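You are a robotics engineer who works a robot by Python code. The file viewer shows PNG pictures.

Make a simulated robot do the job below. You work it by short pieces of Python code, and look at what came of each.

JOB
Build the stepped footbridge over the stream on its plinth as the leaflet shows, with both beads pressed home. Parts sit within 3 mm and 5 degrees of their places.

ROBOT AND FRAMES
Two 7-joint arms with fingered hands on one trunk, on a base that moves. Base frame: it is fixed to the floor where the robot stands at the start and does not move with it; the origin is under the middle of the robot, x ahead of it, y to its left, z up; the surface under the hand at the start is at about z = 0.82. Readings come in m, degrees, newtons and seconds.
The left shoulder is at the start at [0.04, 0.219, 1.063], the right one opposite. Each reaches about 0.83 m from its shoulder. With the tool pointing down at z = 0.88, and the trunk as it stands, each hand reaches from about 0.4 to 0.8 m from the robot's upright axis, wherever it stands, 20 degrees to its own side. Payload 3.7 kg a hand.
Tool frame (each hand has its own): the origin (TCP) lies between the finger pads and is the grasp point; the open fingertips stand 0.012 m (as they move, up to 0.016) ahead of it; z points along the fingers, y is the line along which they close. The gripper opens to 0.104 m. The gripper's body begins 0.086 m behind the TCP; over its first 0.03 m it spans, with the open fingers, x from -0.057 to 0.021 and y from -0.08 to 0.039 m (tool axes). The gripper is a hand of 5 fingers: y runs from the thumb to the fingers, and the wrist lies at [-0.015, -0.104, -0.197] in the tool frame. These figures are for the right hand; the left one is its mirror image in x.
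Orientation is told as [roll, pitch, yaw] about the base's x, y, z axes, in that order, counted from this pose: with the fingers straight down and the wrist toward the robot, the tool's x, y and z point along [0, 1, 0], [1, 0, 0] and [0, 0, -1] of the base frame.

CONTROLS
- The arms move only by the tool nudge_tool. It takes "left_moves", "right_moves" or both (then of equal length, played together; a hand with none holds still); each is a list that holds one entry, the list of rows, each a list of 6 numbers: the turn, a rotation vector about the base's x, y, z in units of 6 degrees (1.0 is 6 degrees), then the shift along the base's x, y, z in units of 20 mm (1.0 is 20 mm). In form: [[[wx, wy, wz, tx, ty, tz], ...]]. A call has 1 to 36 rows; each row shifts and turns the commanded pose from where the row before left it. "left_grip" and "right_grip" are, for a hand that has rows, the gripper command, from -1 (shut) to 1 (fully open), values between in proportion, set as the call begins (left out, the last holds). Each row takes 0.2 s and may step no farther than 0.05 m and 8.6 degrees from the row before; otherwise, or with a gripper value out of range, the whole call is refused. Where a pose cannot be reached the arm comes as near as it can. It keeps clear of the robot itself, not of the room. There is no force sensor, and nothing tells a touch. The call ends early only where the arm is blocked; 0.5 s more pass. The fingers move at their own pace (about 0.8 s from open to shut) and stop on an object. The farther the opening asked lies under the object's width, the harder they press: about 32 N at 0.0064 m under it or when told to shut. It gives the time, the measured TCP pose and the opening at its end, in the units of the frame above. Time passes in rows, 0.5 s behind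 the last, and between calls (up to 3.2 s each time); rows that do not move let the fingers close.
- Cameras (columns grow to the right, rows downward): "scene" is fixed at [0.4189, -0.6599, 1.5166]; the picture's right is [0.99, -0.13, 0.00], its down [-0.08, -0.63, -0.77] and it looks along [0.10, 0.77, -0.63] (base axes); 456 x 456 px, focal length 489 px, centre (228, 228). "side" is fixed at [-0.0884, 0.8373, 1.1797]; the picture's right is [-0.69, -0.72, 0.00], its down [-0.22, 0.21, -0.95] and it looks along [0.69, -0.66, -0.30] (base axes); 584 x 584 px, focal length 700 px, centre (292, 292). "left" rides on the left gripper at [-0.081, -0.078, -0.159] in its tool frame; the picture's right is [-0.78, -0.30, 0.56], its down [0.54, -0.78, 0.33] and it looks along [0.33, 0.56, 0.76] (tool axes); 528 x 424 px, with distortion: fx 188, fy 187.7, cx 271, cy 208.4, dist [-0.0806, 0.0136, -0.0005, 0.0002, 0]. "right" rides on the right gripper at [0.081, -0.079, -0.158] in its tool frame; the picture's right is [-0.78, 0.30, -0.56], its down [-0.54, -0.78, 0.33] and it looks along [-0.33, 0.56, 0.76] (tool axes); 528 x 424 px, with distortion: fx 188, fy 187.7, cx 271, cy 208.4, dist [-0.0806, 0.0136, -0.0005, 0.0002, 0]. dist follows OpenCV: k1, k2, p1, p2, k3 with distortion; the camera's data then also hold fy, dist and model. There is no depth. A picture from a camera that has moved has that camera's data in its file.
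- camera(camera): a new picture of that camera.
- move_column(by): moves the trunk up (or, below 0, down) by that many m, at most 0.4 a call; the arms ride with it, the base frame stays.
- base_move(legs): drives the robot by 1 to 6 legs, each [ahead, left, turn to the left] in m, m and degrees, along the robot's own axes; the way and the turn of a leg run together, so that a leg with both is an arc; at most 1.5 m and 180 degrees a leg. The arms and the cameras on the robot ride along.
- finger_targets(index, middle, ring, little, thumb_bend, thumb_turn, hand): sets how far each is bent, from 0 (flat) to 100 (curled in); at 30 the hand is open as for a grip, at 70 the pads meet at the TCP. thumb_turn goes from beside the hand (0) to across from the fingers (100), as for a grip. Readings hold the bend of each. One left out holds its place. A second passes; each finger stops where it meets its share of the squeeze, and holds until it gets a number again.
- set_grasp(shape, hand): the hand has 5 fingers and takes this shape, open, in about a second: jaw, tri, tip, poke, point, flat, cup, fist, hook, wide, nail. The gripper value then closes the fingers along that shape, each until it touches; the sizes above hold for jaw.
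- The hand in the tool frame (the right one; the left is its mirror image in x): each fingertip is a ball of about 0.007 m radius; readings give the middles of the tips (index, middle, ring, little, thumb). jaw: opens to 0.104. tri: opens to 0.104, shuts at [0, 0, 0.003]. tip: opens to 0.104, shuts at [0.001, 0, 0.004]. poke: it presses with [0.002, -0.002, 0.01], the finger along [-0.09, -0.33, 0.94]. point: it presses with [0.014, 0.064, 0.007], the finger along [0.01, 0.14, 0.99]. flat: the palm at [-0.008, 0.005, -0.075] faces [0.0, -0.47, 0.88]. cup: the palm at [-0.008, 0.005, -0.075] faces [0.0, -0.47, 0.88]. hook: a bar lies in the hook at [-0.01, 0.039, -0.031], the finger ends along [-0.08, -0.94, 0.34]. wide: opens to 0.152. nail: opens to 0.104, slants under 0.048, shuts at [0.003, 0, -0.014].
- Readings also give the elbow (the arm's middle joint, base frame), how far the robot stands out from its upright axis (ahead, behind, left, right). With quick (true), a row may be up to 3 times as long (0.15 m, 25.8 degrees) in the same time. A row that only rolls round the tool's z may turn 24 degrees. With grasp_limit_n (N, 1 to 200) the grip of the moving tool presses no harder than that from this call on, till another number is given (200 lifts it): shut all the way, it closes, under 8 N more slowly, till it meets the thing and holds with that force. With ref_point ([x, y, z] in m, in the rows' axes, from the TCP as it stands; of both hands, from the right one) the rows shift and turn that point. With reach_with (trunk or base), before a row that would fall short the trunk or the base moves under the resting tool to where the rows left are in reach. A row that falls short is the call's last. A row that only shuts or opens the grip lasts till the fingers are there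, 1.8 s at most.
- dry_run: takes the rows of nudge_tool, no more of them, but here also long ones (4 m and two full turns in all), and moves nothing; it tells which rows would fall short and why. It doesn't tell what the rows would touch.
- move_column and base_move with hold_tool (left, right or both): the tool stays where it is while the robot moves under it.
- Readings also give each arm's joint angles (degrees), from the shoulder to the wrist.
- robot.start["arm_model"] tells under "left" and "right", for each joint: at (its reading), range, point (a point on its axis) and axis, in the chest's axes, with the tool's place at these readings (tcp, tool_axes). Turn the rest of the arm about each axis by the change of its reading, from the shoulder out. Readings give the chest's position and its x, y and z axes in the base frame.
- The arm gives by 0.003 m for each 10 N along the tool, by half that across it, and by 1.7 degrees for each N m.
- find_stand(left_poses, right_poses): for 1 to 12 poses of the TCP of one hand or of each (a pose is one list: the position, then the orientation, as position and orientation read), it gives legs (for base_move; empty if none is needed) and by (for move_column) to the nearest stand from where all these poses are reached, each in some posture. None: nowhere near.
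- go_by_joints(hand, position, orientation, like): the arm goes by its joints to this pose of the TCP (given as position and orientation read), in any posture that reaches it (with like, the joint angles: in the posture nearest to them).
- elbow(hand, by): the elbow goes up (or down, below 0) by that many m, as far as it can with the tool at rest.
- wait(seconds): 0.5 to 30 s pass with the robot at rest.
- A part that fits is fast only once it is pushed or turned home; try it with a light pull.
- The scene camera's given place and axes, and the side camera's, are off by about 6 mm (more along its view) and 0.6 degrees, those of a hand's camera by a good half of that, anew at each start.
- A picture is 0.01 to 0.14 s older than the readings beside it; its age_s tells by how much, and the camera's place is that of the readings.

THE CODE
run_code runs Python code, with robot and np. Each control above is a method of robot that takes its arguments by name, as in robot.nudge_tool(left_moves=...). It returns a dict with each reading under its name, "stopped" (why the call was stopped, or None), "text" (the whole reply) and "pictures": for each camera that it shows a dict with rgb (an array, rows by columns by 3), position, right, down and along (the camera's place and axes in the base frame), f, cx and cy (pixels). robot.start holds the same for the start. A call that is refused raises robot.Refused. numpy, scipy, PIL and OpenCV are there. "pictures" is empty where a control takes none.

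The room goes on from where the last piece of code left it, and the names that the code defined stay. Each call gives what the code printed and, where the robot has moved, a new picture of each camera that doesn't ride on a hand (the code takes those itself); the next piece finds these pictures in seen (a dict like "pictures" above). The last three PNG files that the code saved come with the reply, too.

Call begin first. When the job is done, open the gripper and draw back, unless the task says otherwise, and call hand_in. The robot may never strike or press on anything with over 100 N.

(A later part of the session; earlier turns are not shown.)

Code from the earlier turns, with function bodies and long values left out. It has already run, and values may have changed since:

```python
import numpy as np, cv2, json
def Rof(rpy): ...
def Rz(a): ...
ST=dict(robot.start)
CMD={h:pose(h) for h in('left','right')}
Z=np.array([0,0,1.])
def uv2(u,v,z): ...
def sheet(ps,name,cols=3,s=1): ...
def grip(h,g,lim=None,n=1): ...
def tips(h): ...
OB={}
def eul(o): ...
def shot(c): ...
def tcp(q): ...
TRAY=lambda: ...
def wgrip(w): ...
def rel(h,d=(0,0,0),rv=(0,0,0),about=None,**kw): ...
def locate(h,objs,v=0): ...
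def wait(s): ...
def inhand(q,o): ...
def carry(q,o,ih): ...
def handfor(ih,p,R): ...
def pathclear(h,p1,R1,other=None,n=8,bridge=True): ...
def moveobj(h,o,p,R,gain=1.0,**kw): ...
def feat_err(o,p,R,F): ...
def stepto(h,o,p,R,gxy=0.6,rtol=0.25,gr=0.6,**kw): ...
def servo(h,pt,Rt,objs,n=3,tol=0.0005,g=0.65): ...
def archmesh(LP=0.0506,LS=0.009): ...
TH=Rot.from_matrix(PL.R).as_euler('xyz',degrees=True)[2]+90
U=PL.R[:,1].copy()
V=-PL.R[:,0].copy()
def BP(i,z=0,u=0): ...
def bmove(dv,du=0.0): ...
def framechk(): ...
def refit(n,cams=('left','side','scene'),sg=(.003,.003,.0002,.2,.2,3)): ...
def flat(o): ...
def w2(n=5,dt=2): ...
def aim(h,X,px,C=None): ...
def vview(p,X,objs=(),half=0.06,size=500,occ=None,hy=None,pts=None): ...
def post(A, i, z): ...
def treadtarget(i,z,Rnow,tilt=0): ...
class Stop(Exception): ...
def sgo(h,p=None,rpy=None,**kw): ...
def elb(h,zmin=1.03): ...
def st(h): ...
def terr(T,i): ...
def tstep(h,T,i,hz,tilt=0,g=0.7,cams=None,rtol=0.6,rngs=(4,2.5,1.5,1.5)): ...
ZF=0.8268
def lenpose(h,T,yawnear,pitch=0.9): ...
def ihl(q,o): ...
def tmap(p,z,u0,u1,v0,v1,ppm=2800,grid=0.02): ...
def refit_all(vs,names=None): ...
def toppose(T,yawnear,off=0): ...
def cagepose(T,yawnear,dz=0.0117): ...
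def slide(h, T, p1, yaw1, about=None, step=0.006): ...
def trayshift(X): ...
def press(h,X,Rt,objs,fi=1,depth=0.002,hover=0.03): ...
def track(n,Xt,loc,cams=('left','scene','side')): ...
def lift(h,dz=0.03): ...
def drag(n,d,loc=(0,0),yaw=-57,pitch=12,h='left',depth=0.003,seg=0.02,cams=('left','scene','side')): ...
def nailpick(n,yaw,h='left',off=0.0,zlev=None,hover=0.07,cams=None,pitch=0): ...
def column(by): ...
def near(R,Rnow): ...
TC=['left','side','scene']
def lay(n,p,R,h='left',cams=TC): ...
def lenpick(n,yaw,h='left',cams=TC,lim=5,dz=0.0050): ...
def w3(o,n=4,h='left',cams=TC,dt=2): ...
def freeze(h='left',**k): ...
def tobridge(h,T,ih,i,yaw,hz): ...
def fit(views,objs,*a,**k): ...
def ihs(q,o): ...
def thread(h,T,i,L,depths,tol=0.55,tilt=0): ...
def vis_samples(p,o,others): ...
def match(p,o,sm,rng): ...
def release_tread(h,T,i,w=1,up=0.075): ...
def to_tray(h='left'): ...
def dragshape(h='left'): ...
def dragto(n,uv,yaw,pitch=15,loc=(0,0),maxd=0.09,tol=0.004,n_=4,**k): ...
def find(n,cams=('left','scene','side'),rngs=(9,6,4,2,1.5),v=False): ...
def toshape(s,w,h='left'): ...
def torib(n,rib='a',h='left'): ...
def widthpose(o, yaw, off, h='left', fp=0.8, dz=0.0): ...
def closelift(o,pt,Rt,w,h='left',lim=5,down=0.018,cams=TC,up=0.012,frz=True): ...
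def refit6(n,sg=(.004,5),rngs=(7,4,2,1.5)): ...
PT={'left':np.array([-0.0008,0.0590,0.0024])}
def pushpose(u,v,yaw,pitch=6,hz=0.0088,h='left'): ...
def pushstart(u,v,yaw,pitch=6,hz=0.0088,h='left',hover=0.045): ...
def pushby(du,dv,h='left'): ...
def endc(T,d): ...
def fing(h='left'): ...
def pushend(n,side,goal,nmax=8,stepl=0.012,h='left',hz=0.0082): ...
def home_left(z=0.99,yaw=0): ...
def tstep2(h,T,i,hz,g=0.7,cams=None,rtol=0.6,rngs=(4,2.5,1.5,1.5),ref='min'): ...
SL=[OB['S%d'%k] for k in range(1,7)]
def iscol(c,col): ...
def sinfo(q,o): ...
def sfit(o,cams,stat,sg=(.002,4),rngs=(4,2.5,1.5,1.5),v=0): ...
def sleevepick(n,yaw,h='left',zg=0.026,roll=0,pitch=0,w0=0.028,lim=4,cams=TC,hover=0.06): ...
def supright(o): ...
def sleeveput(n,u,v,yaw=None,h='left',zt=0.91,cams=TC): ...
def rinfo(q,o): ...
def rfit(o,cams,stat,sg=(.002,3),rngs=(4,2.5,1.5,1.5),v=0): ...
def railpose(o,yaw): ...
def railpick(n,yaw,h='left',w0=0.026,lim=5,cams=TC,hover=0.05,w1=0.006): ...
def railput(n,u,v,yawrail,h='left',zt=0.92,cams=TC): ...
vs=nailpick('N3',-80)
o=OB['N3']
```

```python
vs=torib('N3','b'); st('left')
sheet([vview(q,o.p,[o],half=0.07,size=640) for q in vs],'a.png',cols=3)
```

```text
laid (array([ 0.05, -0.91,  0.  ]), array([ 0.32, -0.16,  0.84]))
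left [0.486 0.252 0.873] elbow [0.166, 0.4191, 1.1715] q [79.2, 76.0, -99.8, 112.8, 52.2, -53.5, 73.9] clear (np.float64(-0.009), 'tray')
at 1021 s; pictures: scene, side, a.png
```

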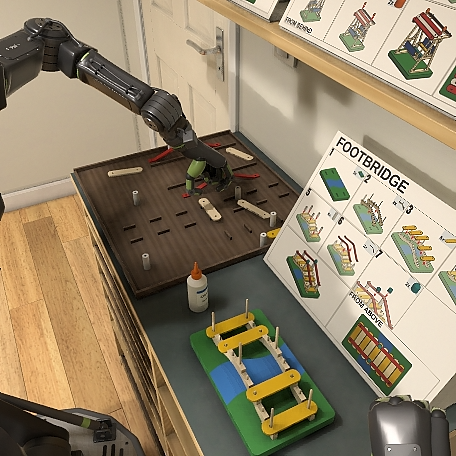

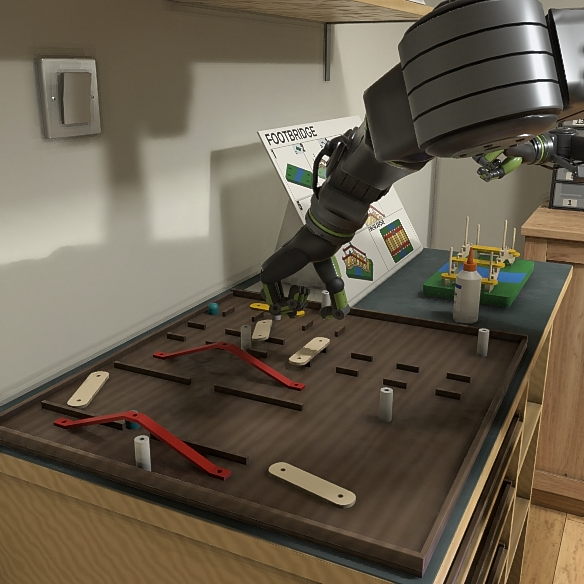

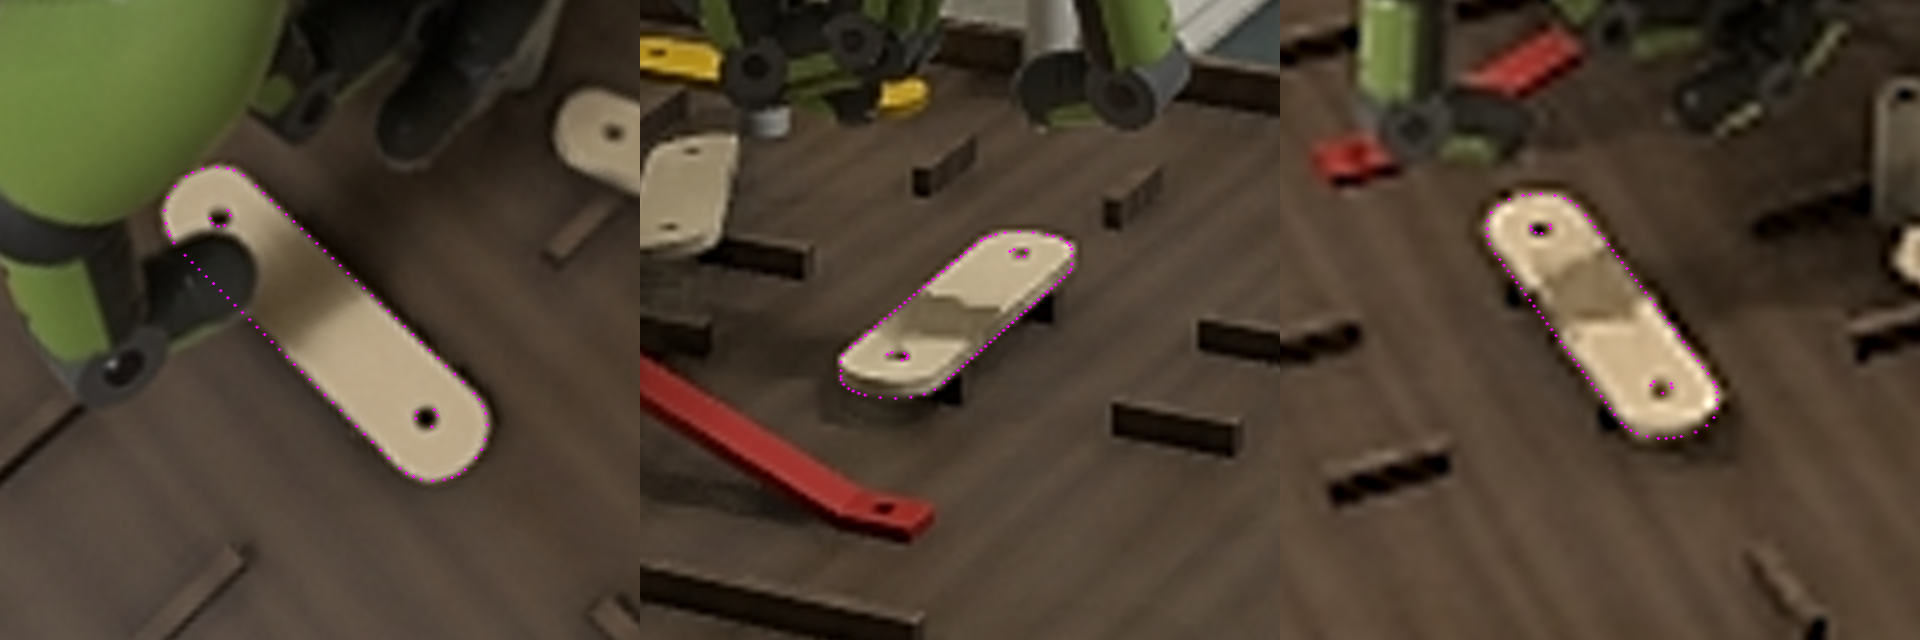

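```python
lift('left',0.05); toshape('tip',0.104); print((tips('left')*1000).round(1).tolist())
o=OB['Y3']
def holeW(o,d): return o.W([0.032*np.sign(o.R[:,0]@d),0,0.004])
def holestart(n,d,yaw,pitch=8,h='left',depth=0.002,hover=0.06):
    o=OB[n]; Rt=Rof([0,pitch,yaw]); f=lambda: holeW(o,d)+0.006*Z-Rt@PT[h]
    c=pathclear(h,f()+hover*Z,Rt); print(c)
    sgo(h,f()+hover*Z,Rt); sgo(h,f()+0.02*Z,Rt,step=0.012); find(n); pt=f(); servo(h,pt+0.02*Z,Rt,TRAY(),1,0.001)
    rel(h,(0,0,-0.016),step=0.008,v=False); servo(h,pt+0.004*Z,Rt,TRAY(),2,0.0006); st(h)
    rel(h,(0,0,-0.004-depth),step=0.003,v=False); print('  finger-hole',((fing(h)-holeW(o,d))*1000).round(1),(tips(h)[0]*1000).round(1))
sgo('left',uv2(0.55,-0.04,0.93),(0,8,TH))
holestart('Y3',-U,TH)
vs=find('Y3',v=True)
sheet([vview(q,o.p,[o],half=0.08,size=640) for q in vs],'a.png',cols=3)
```

```text
[[-1.2, 58.8, 2.6], [8.2, -3.8, -46.7], [24.5, -7.1, -55.0], [35.6, -7.7, -62.7], [0.1, -60.2, 1.7]]
(np.float64(0.02719299387850474), 'tray')
  servo 1 err mm [-0.92  0.98 -0.96] deg [ 0.25 -0.04  0.06] sd [0.17 0.15 0.29]
  servo 2 err mm [-0.18 -0.03 -0.48] deg [0.17 0.02 0.13] sd [0.17 0.15 0.28]
left [0.56  0.131 0.853] elbow [0.3032, 0.3354, 1.1522] q [81.0, 46.7, -101.6, 99.0, 50.4, -67.3, 84.0] clear (np.float64(-0.028), 'tray')
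  finger-hole [ 0.  -0.5  5. ] [-1.2 58.8  2.6]
Y3 uv 0.6622 -0.0609 [   0.     0.  -161.2]
at 1032 s; pictures: scene, side, a.png
```

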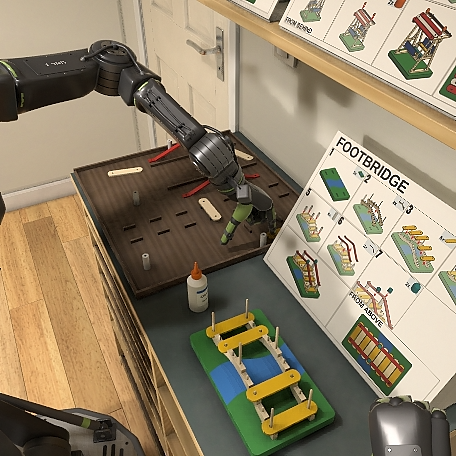

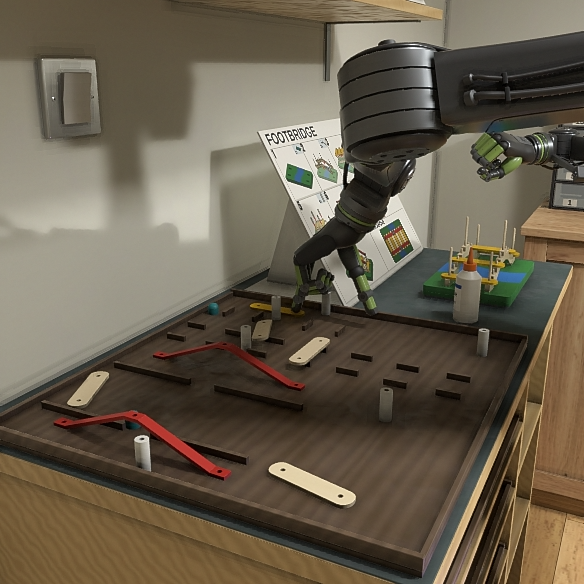

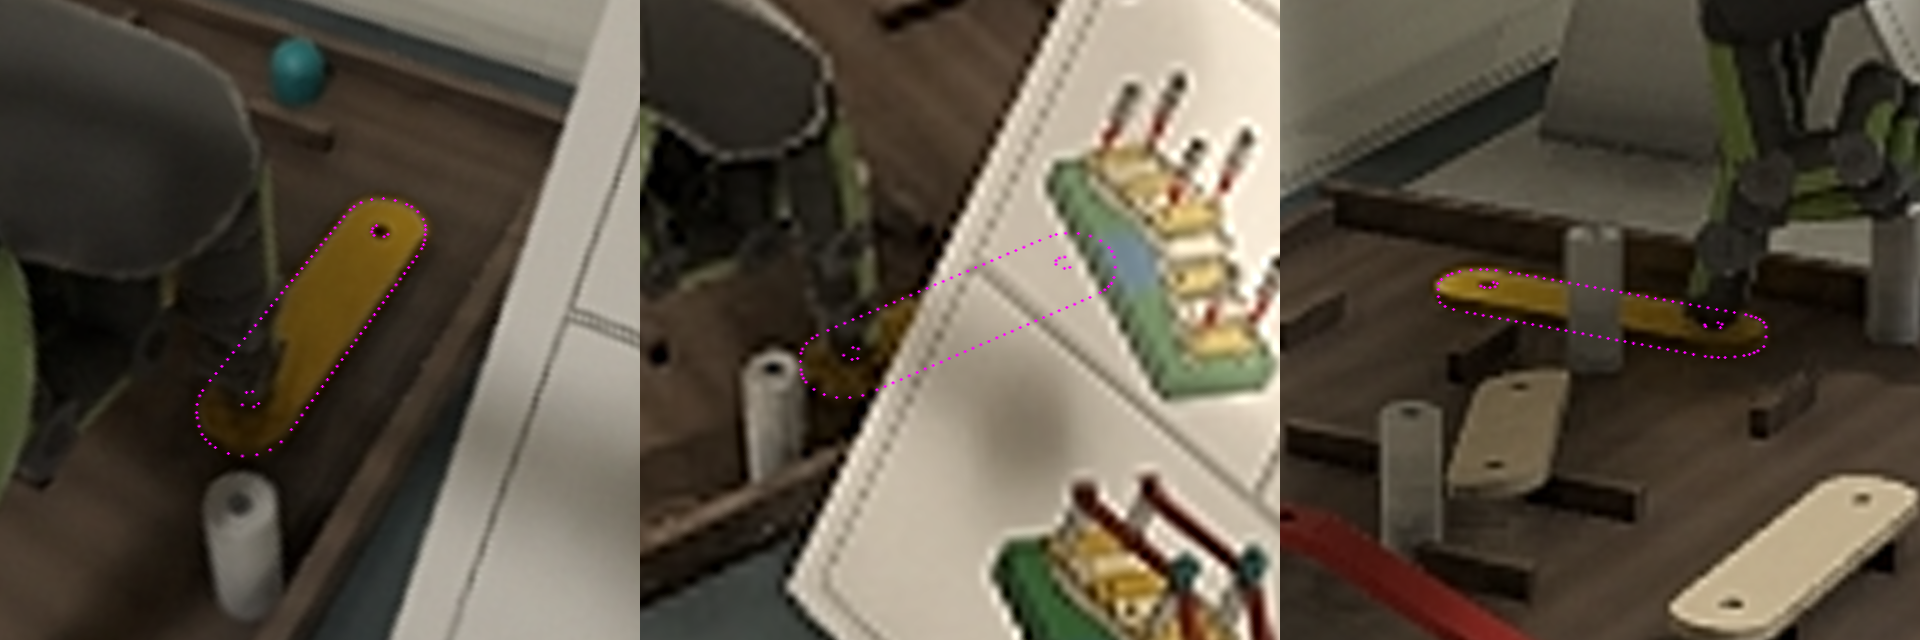

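```python
def holedrag(n,d,path,h='left',seg=0.02):
    o=OB[n]; sgn=np.sign(o.R[:,0]@d)
    for (u,v) in path:
        for k in range(12):
            hw=o.W([0.032*sgn,0,0.004]); m=uv2(u,v,0)-hw; m[2]=0; L=np.linalg.norm(m)
            if L<0.003: break
            m*=min(1,seg/L); rel(h,m,step=0.004,v=False)
            ax=o.R[:,0]*sgn; lat=m-ax*(ax@m); o.R=Rz(np.degrees(np.cross(ax,lat)[2]/0.05))@o.R; o.p=hw+m-o.R@np.array([0.032*sgn,0,0.004]); 
            vs=find(n); hw2=o.W([0.032*sgn,0,0.004]); e=fing(h)-hw2; print('  hole',round(hw2@U,4),round(hw2@V,4),'yaw',eul(o)[2],'finger off',(e*1000).round(1))
            if np.linalg.norm(e[:2])>0.006: print('slipped'); return vs
    return vs
vs=holedrag('Y3',-U,[(0.605,-0.056),(0.53,-0.052)])
sheet([vview(q,o.p,[o],half=0.08,size=640) for q in vs],'a.png',cols=3)
```

```text
hole 0.6087 -0.0568 yaw -159.8 finger off [ 5.1 -4.2 11.4]
slipped
at 1035 s; pictures: scene, side, a.png
```

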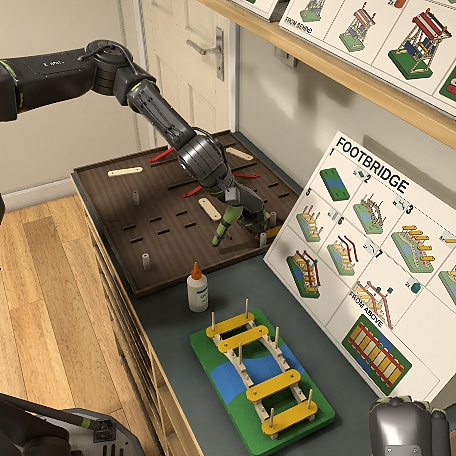

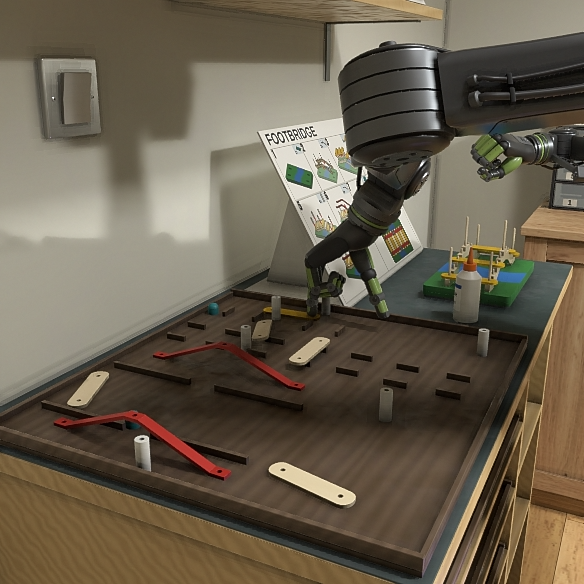

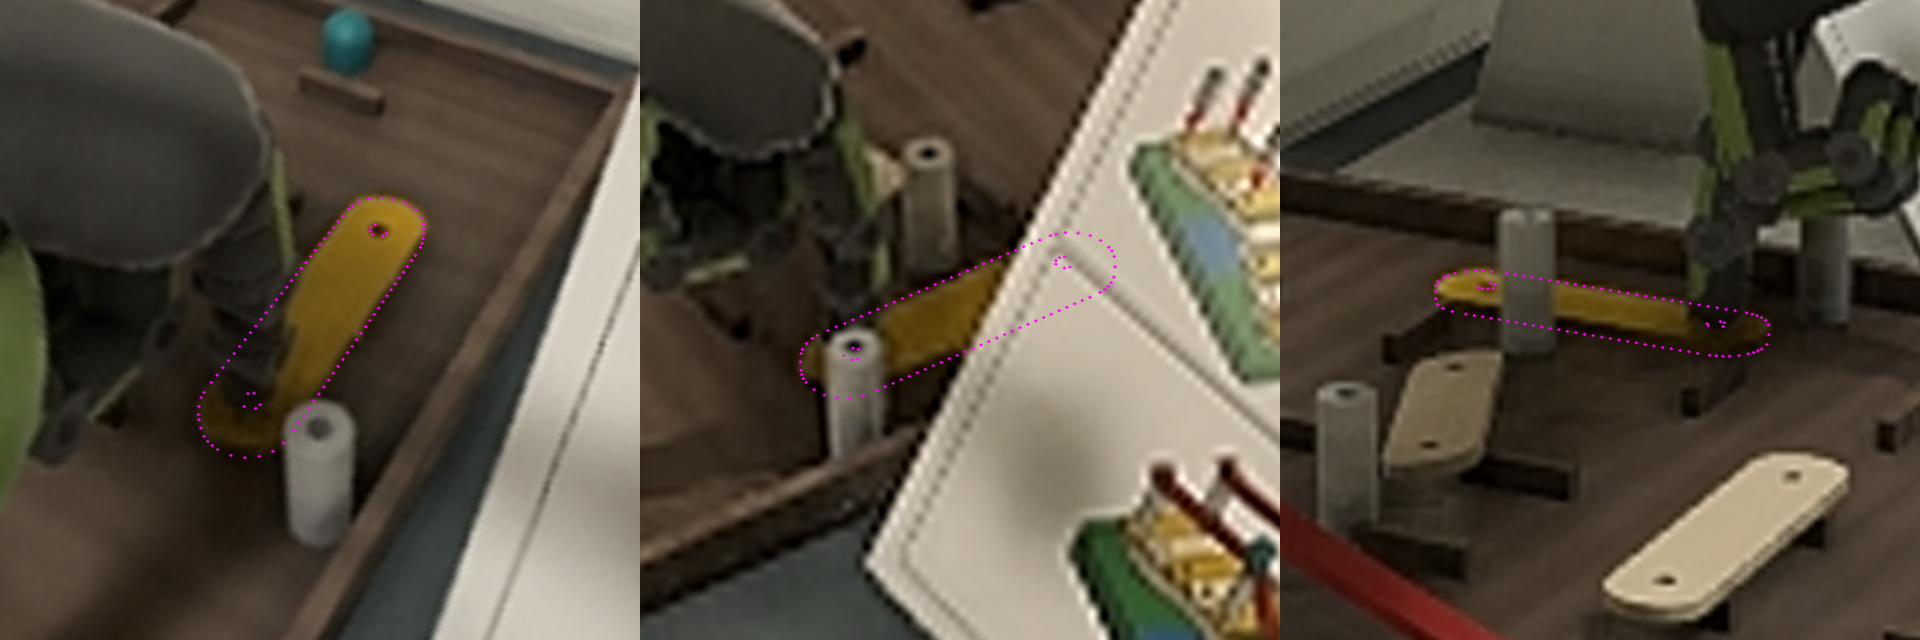

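```python
def holedrag(n,d,path,h='left',seg=0.02):
    o=OB[n]; sgn=np.sign(o.R[:,0]@d)
    for (u,v) in path:
        for k in range(12):
            hw=o.W([0.032*sgn,0,0.004]); m=uv2(u,v,0)-hw; m[2]=0; L=np.linalg.norm(m)
            if L<0.003: break
            m*=min(1,seg/L); rel(h,m,step=0.004,v=False)
            ax=o.R[:,0]*sgn; lat=m-ax*(ax@m); o.R=Rz(np.degrees(np.cross(ax,lat)[2]/0.05))@o.R; o.p=hw+m-o.R@np.array([0.032*sgn,0,0.004]); 
            vs=[shot(c) for c in TC]; fit(vs,TRAY()+SL,{o:[.003,.003,.00001,.001,.001,5]},v=0,rngs=(5,3,2,1.5))
            hw2=o.W([0.032*sgn,0,0.004]); t,R=tcp(vs[0]); e=t+R@PT[h]-hw2; print('  hole',round(hw2@U,4),round(hw2@V,4),'yaw',eul(o)[2],'finger off',(e*1000).round(1))
            if np.linalg.norm(e[:2])>0.006: print('slipped'); return vs
    return vs
vs=holedrag('Y3',-U,[(0.59,-0.054),(0.53,-0.052)])
sheet([vview(q,o.p,[o],half=0.08,size=640) for q in vs],'a.png',cols=3)
```

```text
hole 0.585 -0.0552 yaw -157.5 finger off [8.1 1.9 6.3]
slipped
at 1039 s; pictures: scene, side, a.png
```

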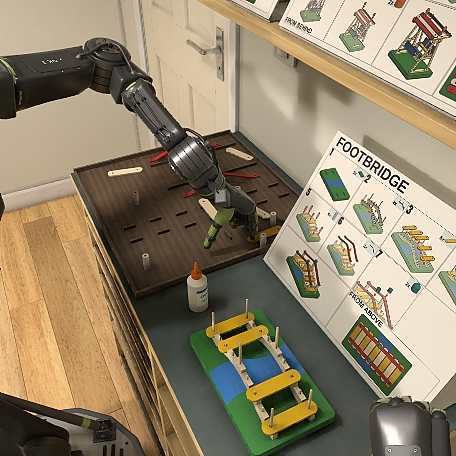

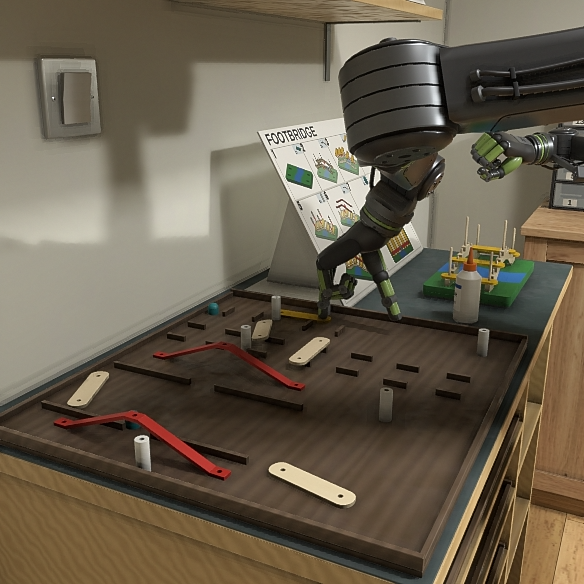

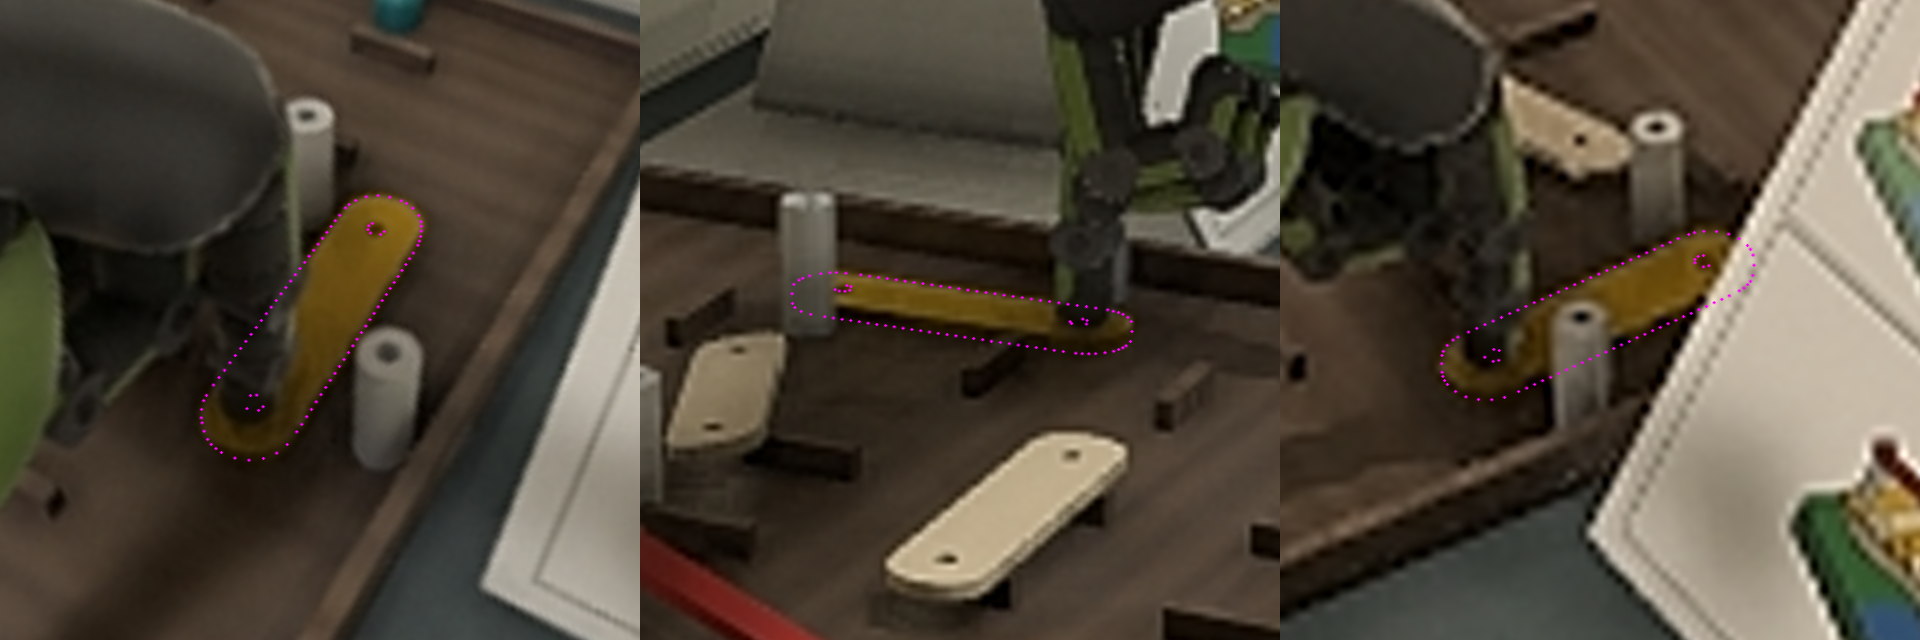

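```python
print((tips('left')*1000).round(1).tolist(),ST['left_bend'])
def holedrag(n,d,path,h='left',seg=0.02):
    o=OB[n]; sgn=np.sign(o.R[:,0]@d)
    for (u,v) in path:
        for k in range(12):
            hw=o.W([0.032*sgn,0,0.004]); m=uv2(u,v,0)-hw; m[2]=0; L=np.linalg.norm(m)
            if L<0.004: break
            m*=min(1,seg/L); rel(h,m,step=0.004,v=False)
            ax=o.R[:,0]*sgn; lat=m-ax*(ax@m); o.R=Rz(np.degrees(np.cross(ax,lat)[2]/0.05))@o.R; o.p=hw+m-o.R@np.array([0.032*sgn,0,0.004]); 
            vs=[shot(c) for c in TC]; fit(vs,TRAY()+SL,{o:[.003,.003,.00001,.001,.001,5]},v=0,rngs=(5,3,2,1.5))
            hw2=o.W([0.032*sgn,0,0.004]); t,R=tcp(vs[0]); e=t+R@tips(h)[0]-hw2; print('  hole',round(hw2@U,4),round(hw2@V,4),'yaw',eul(o)[2],'finger off',(e*1000).round(1),(tips(h)[0]*1000).round(1))
            if np.linalg.norm(e[:2])>0.006 or np.linalg.norm(tips(h)[0]-PT[h])>0.02: print('slipped'); return vs
    return vs
vs=holedrag('Y3',-U,[(0.53,-0.052)])
sheet([vview(q,o.p,[o],half=0.08,size=640) for q in vs],'a.png',cols=3)
```

```text
[[-0.7, 48.6, 4.5], [8.2, -3.8, -46.7], [24.5, -7.1, -55.0], [35.6, -7.7, -62.7], [0.1, -60.2, 1.7]] [37.0, 93.0, 95.0, 96.0, 33.0, 97.0]
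  hole 0.5664 -0.0538 yaw -157.9 finger off [-1.1 -2.1  5.5] [-1.2 49.9  3.7]
  hole 0.5464 -0.0523 yaw -157.5 finger off [-1.  -2.3  3.2] [-1.7 50.3  5.7]
  hole 0.531 -0.0519 yaw -157.1 finger off [-0.6 -1.8  4. ] [-1.1 51.2  4.2]
at 1050 s; pictures: scene, side, a.png
```

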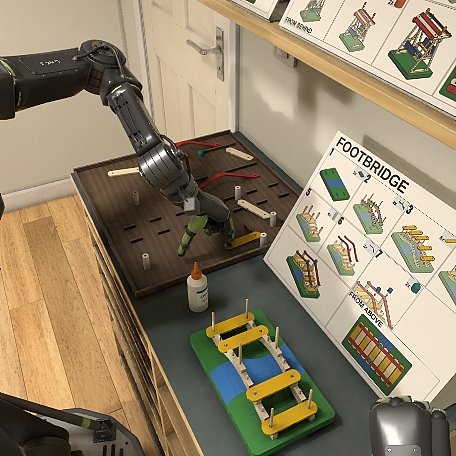

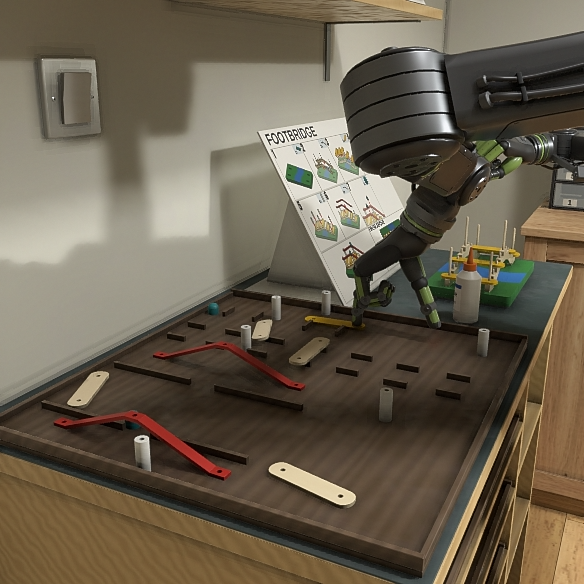

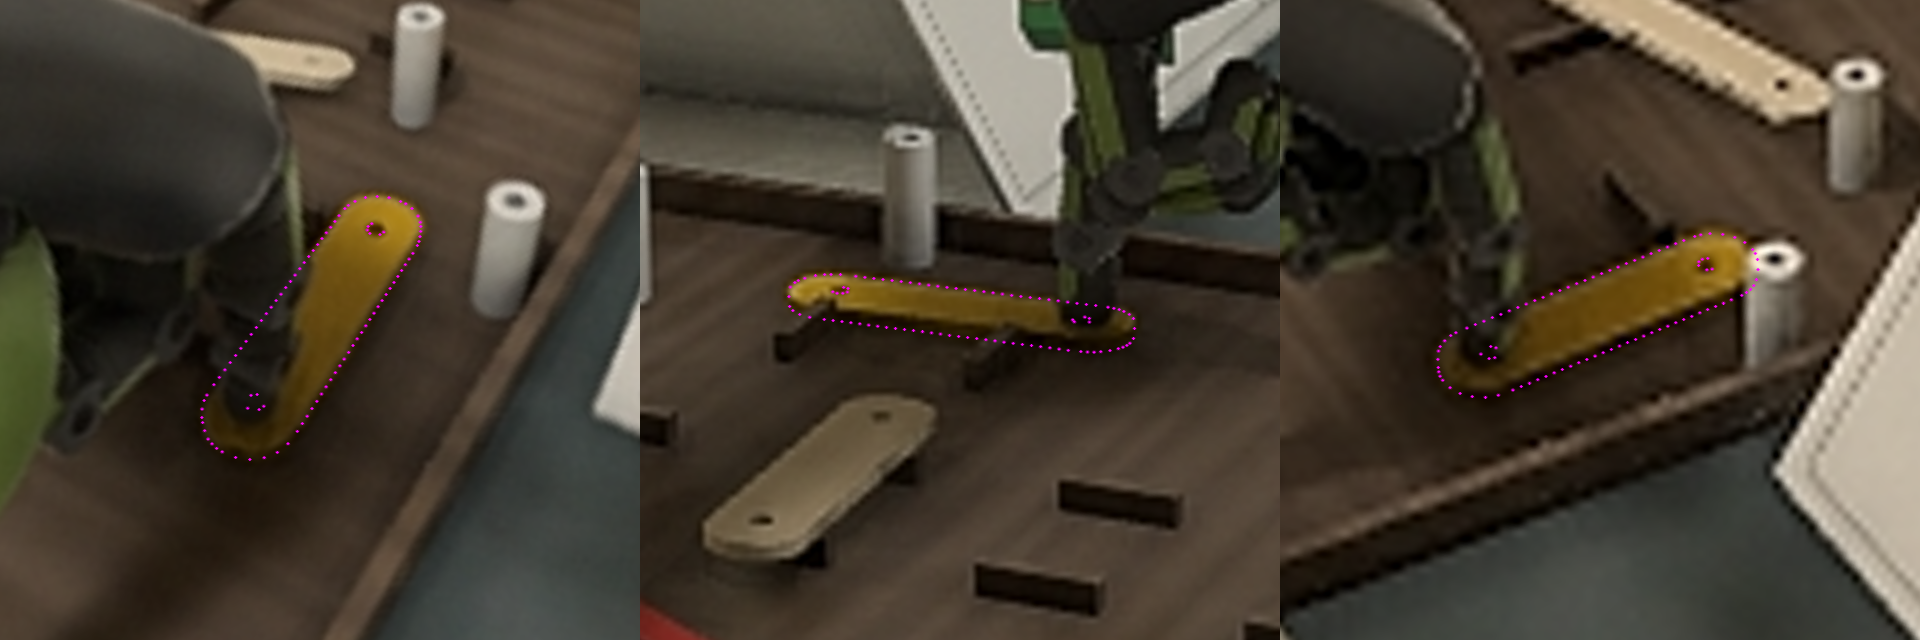

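```python
lift('left',0.06); wait(0.5); print((tips('left')*1000).round(1).tolist()); find('Y3',v=True)
sgo('left',uv2(0.49,-0.01,0.915),(0,8,-45),astep=5)
holestart('Y3',-U,-45)
vs=holedrag('Y3',-U,[(0.475,-0.046),(0.425,-0.018)])
lift('left',0.06); vs=find('Y3',v=True)
sheet([vview(q,o.p,[o],half=0.08,size=640) for q in vs],'a.png',cols=3)
```

```text
[[0.0, 57.8, 2.4], [8.2, -3.8, -46.7], [24.5, -7.1, -55.0], [35.6, -7.7, -62.7], [0.1, -60.2, 1.7]]
Y3 uv 0.5601 -0.0507 [   0.     0.  -156.1]
(np.float64(0.027189545403114163), 'tray')
  servo 1 err mm [-0.38  1.43 -0.6 ] deg [0.17 0.05 0.35] sd [0.21 0.15 0.26]
  servo 2 err mm [-0.71 -0.04 -0.58] deg [0.23 0.07 0.29] sd [0.21 0.16 0.26]
left [0.476 0.165 0.851] elbow [0.2161, 0.3979, 1.1697] q [82.5, 66.3, -105.5, 106.7, 82.1, -40.4, -3.8] clear (np.float64(-0.029), 'tray')
  finger-hole [0.8 0.6 5.6] [ 0.  57.8  2.4]
  hole 0.5177 -0.0528 yaw -156.3 finger off [-8.8  1.   5. ] [ 0.2 57.4  3.4]
slipped
Y3 uv 0.5492 -0.0502 [   0.     0.  -156.8]
at 1066 s; pictures: scene, side, a.png
```

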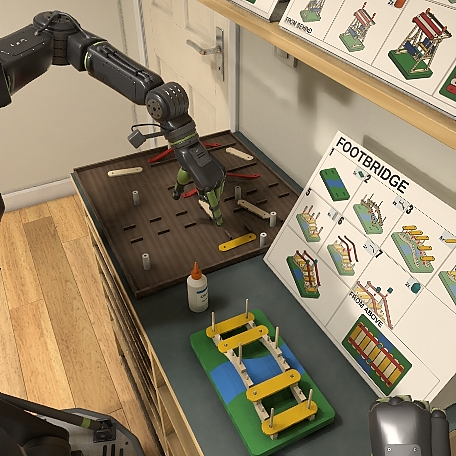

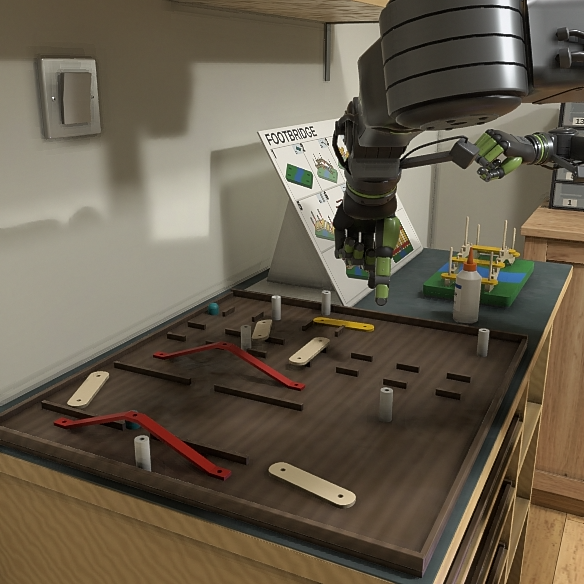

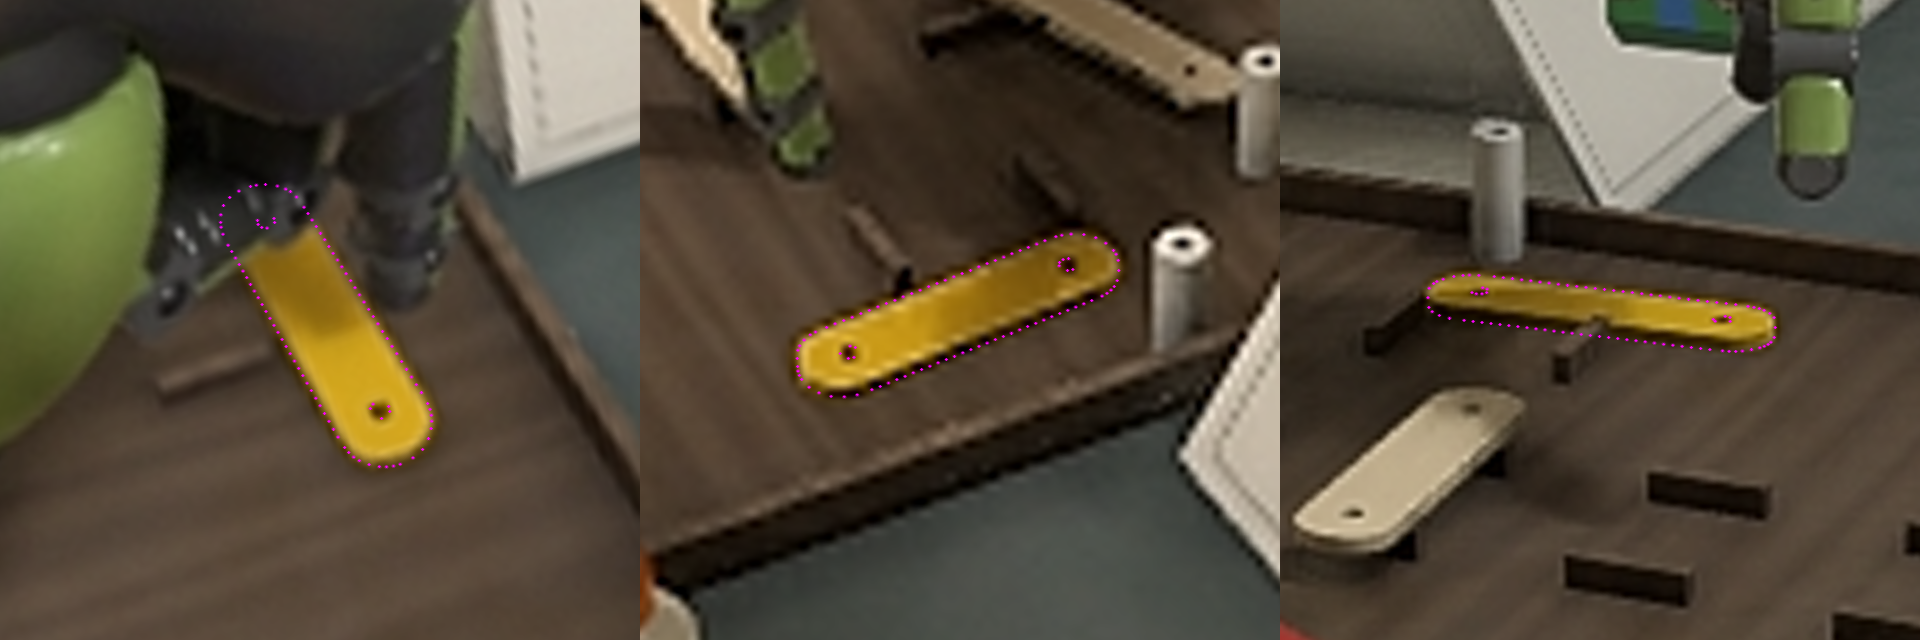

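```python
holestart('Y3',-U,-45,depth=0.0035)
vs=holedrag('Y3',-U,[(0.475,-0.052),(0.425,-0.02)])
lift('left',0.06); vs=find('Y3',v=True)
sheet([vview(q,o.p,[o],half=0.08,size=640) for q in vs],'a.png',cols=3)
```

```text
(np.float64(0.022977596310160525), 'tray')
  servo 1 err mm [-0.61  0.64 -0.29] deg [ 0.17 -0.02  0.3 ] sd [0.22 0.16 0.27]
  servo 2 err mm [-0.02  0.31 -0.38] deg [0.28 0.07 0.3 ] sd [0.22 0.16 0.26]
left [0.466 0.163 0.852] elbow [0.2055, 0.402, 1.1722] q [81.8, 67.4, -105.4, 109.3, 79.7, -40.3, -1.4] clear (np.float64(-0.028), 'tray')
  finger-hole [ 0.2 -0.7  4.9] [ 0.1 58.5  2.5]
  hole 0.4986 -0.0543 yaw -153.9 finger off [ 0.2 -1.   5. ] [-0.9 59.9  2. ]
  hole 0.4751 -0.0438 yaw -161.7 finger off [-2.5  2.3  5.3] [-0.8 46.6  5.1]
  hole 0.4757 -0.0546 yaw -161.1 finger off [-2.5  2.   4.7] [-1.1 51.6  4.3]
  hole 0.4602 -0.043 yaw -168.5 finger off [-3.2  2.1  4.3] [-0.2 48.8  5.1]
  hole 0.4429 -0.0319 yaw -172.7 finger off [-3.2  2.8  4.1] [-0.2 48.8  5.1]
  hole 0.4263 -0.0232 yaw -174.0 finger off [-3.   2.4  4. ] [-1.  50.7  4.1]
Y3 uv 0.4531 -0.0245 [   0.     0.  -174.2]
at 1101 s; pictures: scene, side, a.png
```

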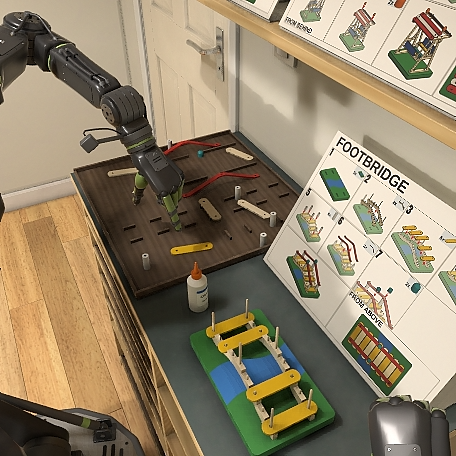

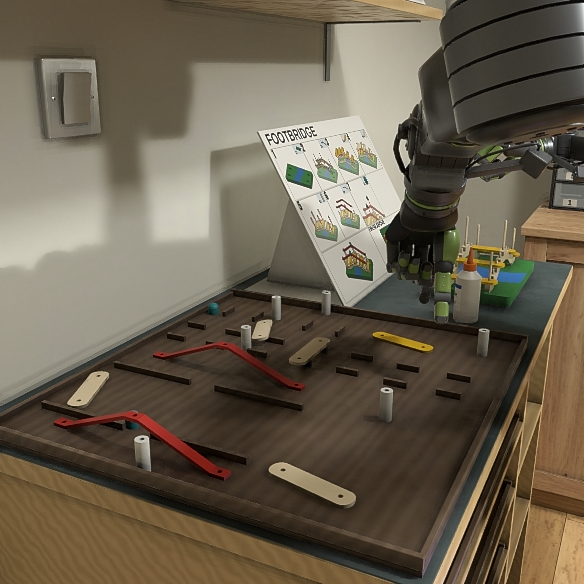

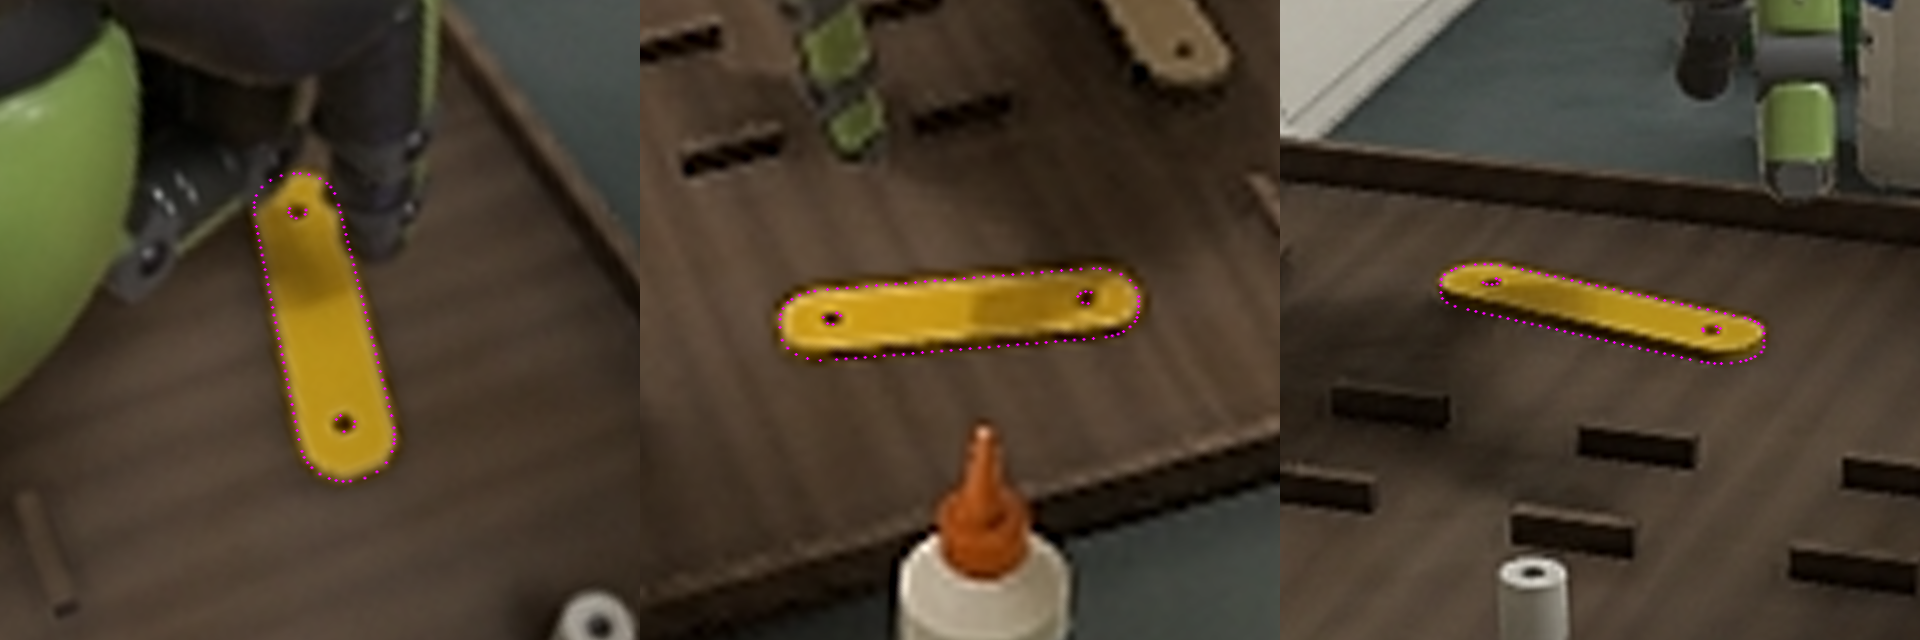

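```python
toshape('nail',0.032)
vs=nailpick('Y3',-80)
assert o.p[2]-ZF>0.008
vs=torib('Y3','a'); st('left')
sheet([vview(q,o.p,[o],half=0.07,size=640) for q in vs],'a.png',cols=3)
```

```text
servo 1 err mm [0.46 0.4  0.14] deg [ 0.19 -0.22  0.21] sd [0.18 0.13 0.26]
  servo 1 err mm [-0.15  0.35  0.33] deg [ 0.22 -0.21  0.19] sd [0.19 0.11 0.25]
  down [-0.3 -0.  -0.7]
  w 0.0172
   (array([-1.3, -1.3, -6.9]), array([6.5, 0.7, 0.6]))
  lifted w 0.0164 0.0176 (array([-1.8, -1.4, -5.4]), array([-1.8,  6.8, -0.3])) z 13.4
  laid (array([-0.58,  0.59, -0.09]), array([0.91, 0.05, 0.41]))
left [0.429 0.231 0.873] elbow [0.1172, 0.4337, 1.1786] q [74.6, 85.2, -103.1, 128.3, 32.3, -50.2, 90.6] clear (np.float64(-0.011), 'tray')
at 1128 s; pictures: scene, side, a.png
```

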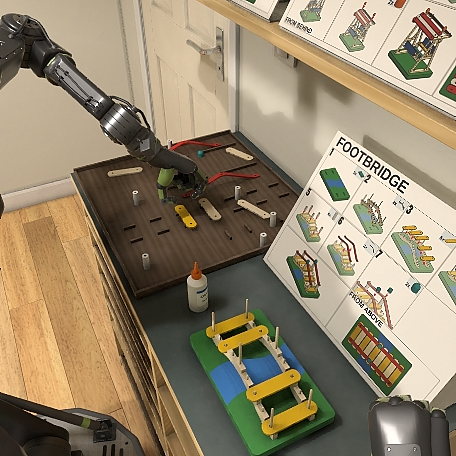

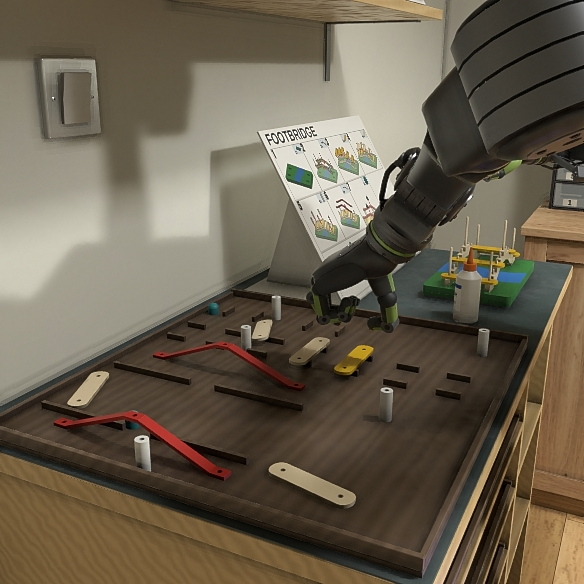

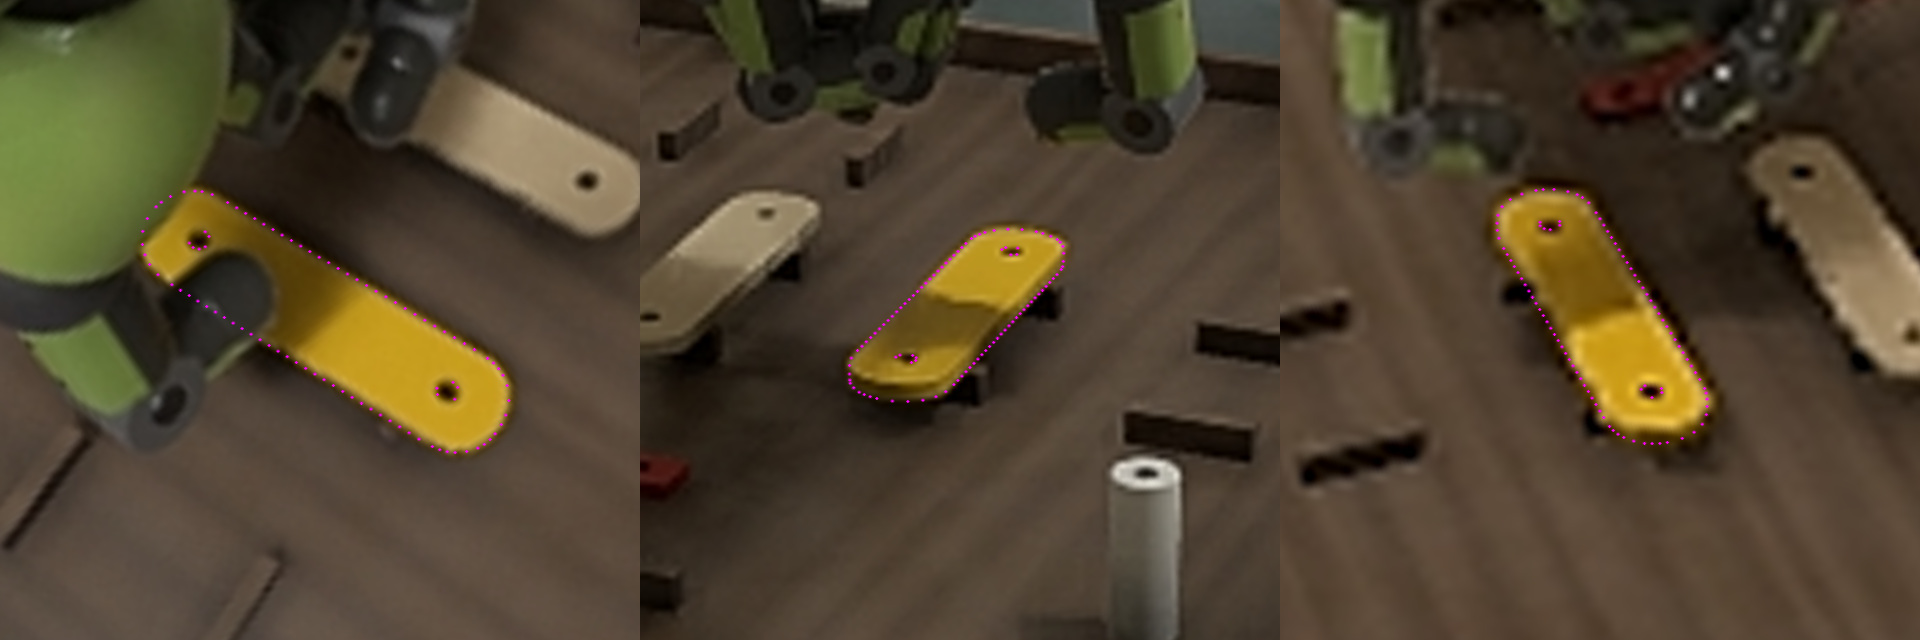

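```python
lift('left',0.03); sgo('left',uv2(0.48,0.076,0.91),(0,0,-71),astep=5)
vs=lenpick('Y3',-71); freeze(); vs=w3(o,2)
sheet([vview(q,o.p,[o],half=0.08,size=640) for q in vs],'a.png',cols=3)
```

```text
servo 1 err mm [-0.55  0.56 -1.66] deg [ 0.31 -0.18  0.39] sd [0.23 0.15 0.38]
  servo 2 err mm [ 0.16  0.29 -0.95] deg [-0.13  0.21 -0.06] sd [0.25 0.15 0.35]
  w 0.087 [[-8.5, 49.4, 4.2], [9.1, 49.2, 2.8], [-0.9, -49.7, 4.3]]
   (array([1.5, 0.1, 6.1]), array([ 0.3, -0.8,  0.6]))
  lifted 0.087 (array([ 1.5, -0. ,  6.1]), array([ 0.5, -2.1,  0.4])) z 16.2
(array([ 1.4, -0.1,  6. ]), array([ 0.4, -2. ,  0.5])) 0.0841 [[-8.5, 49.4, 4.2], [9.1, 49.2, 2.8], [-0.9, -49.7, 4.3]]
(array([ 1.4, -0.1,  6. ]), array([ 0.4, -2.1,  0.5])) 0.0841 [[-8.5, 49.4, 4.2], [9.1, 49.2, 2.8], [-0.9, -49.7, 4.3]]
at 1148 s; pictures: scene, side, a.png
```

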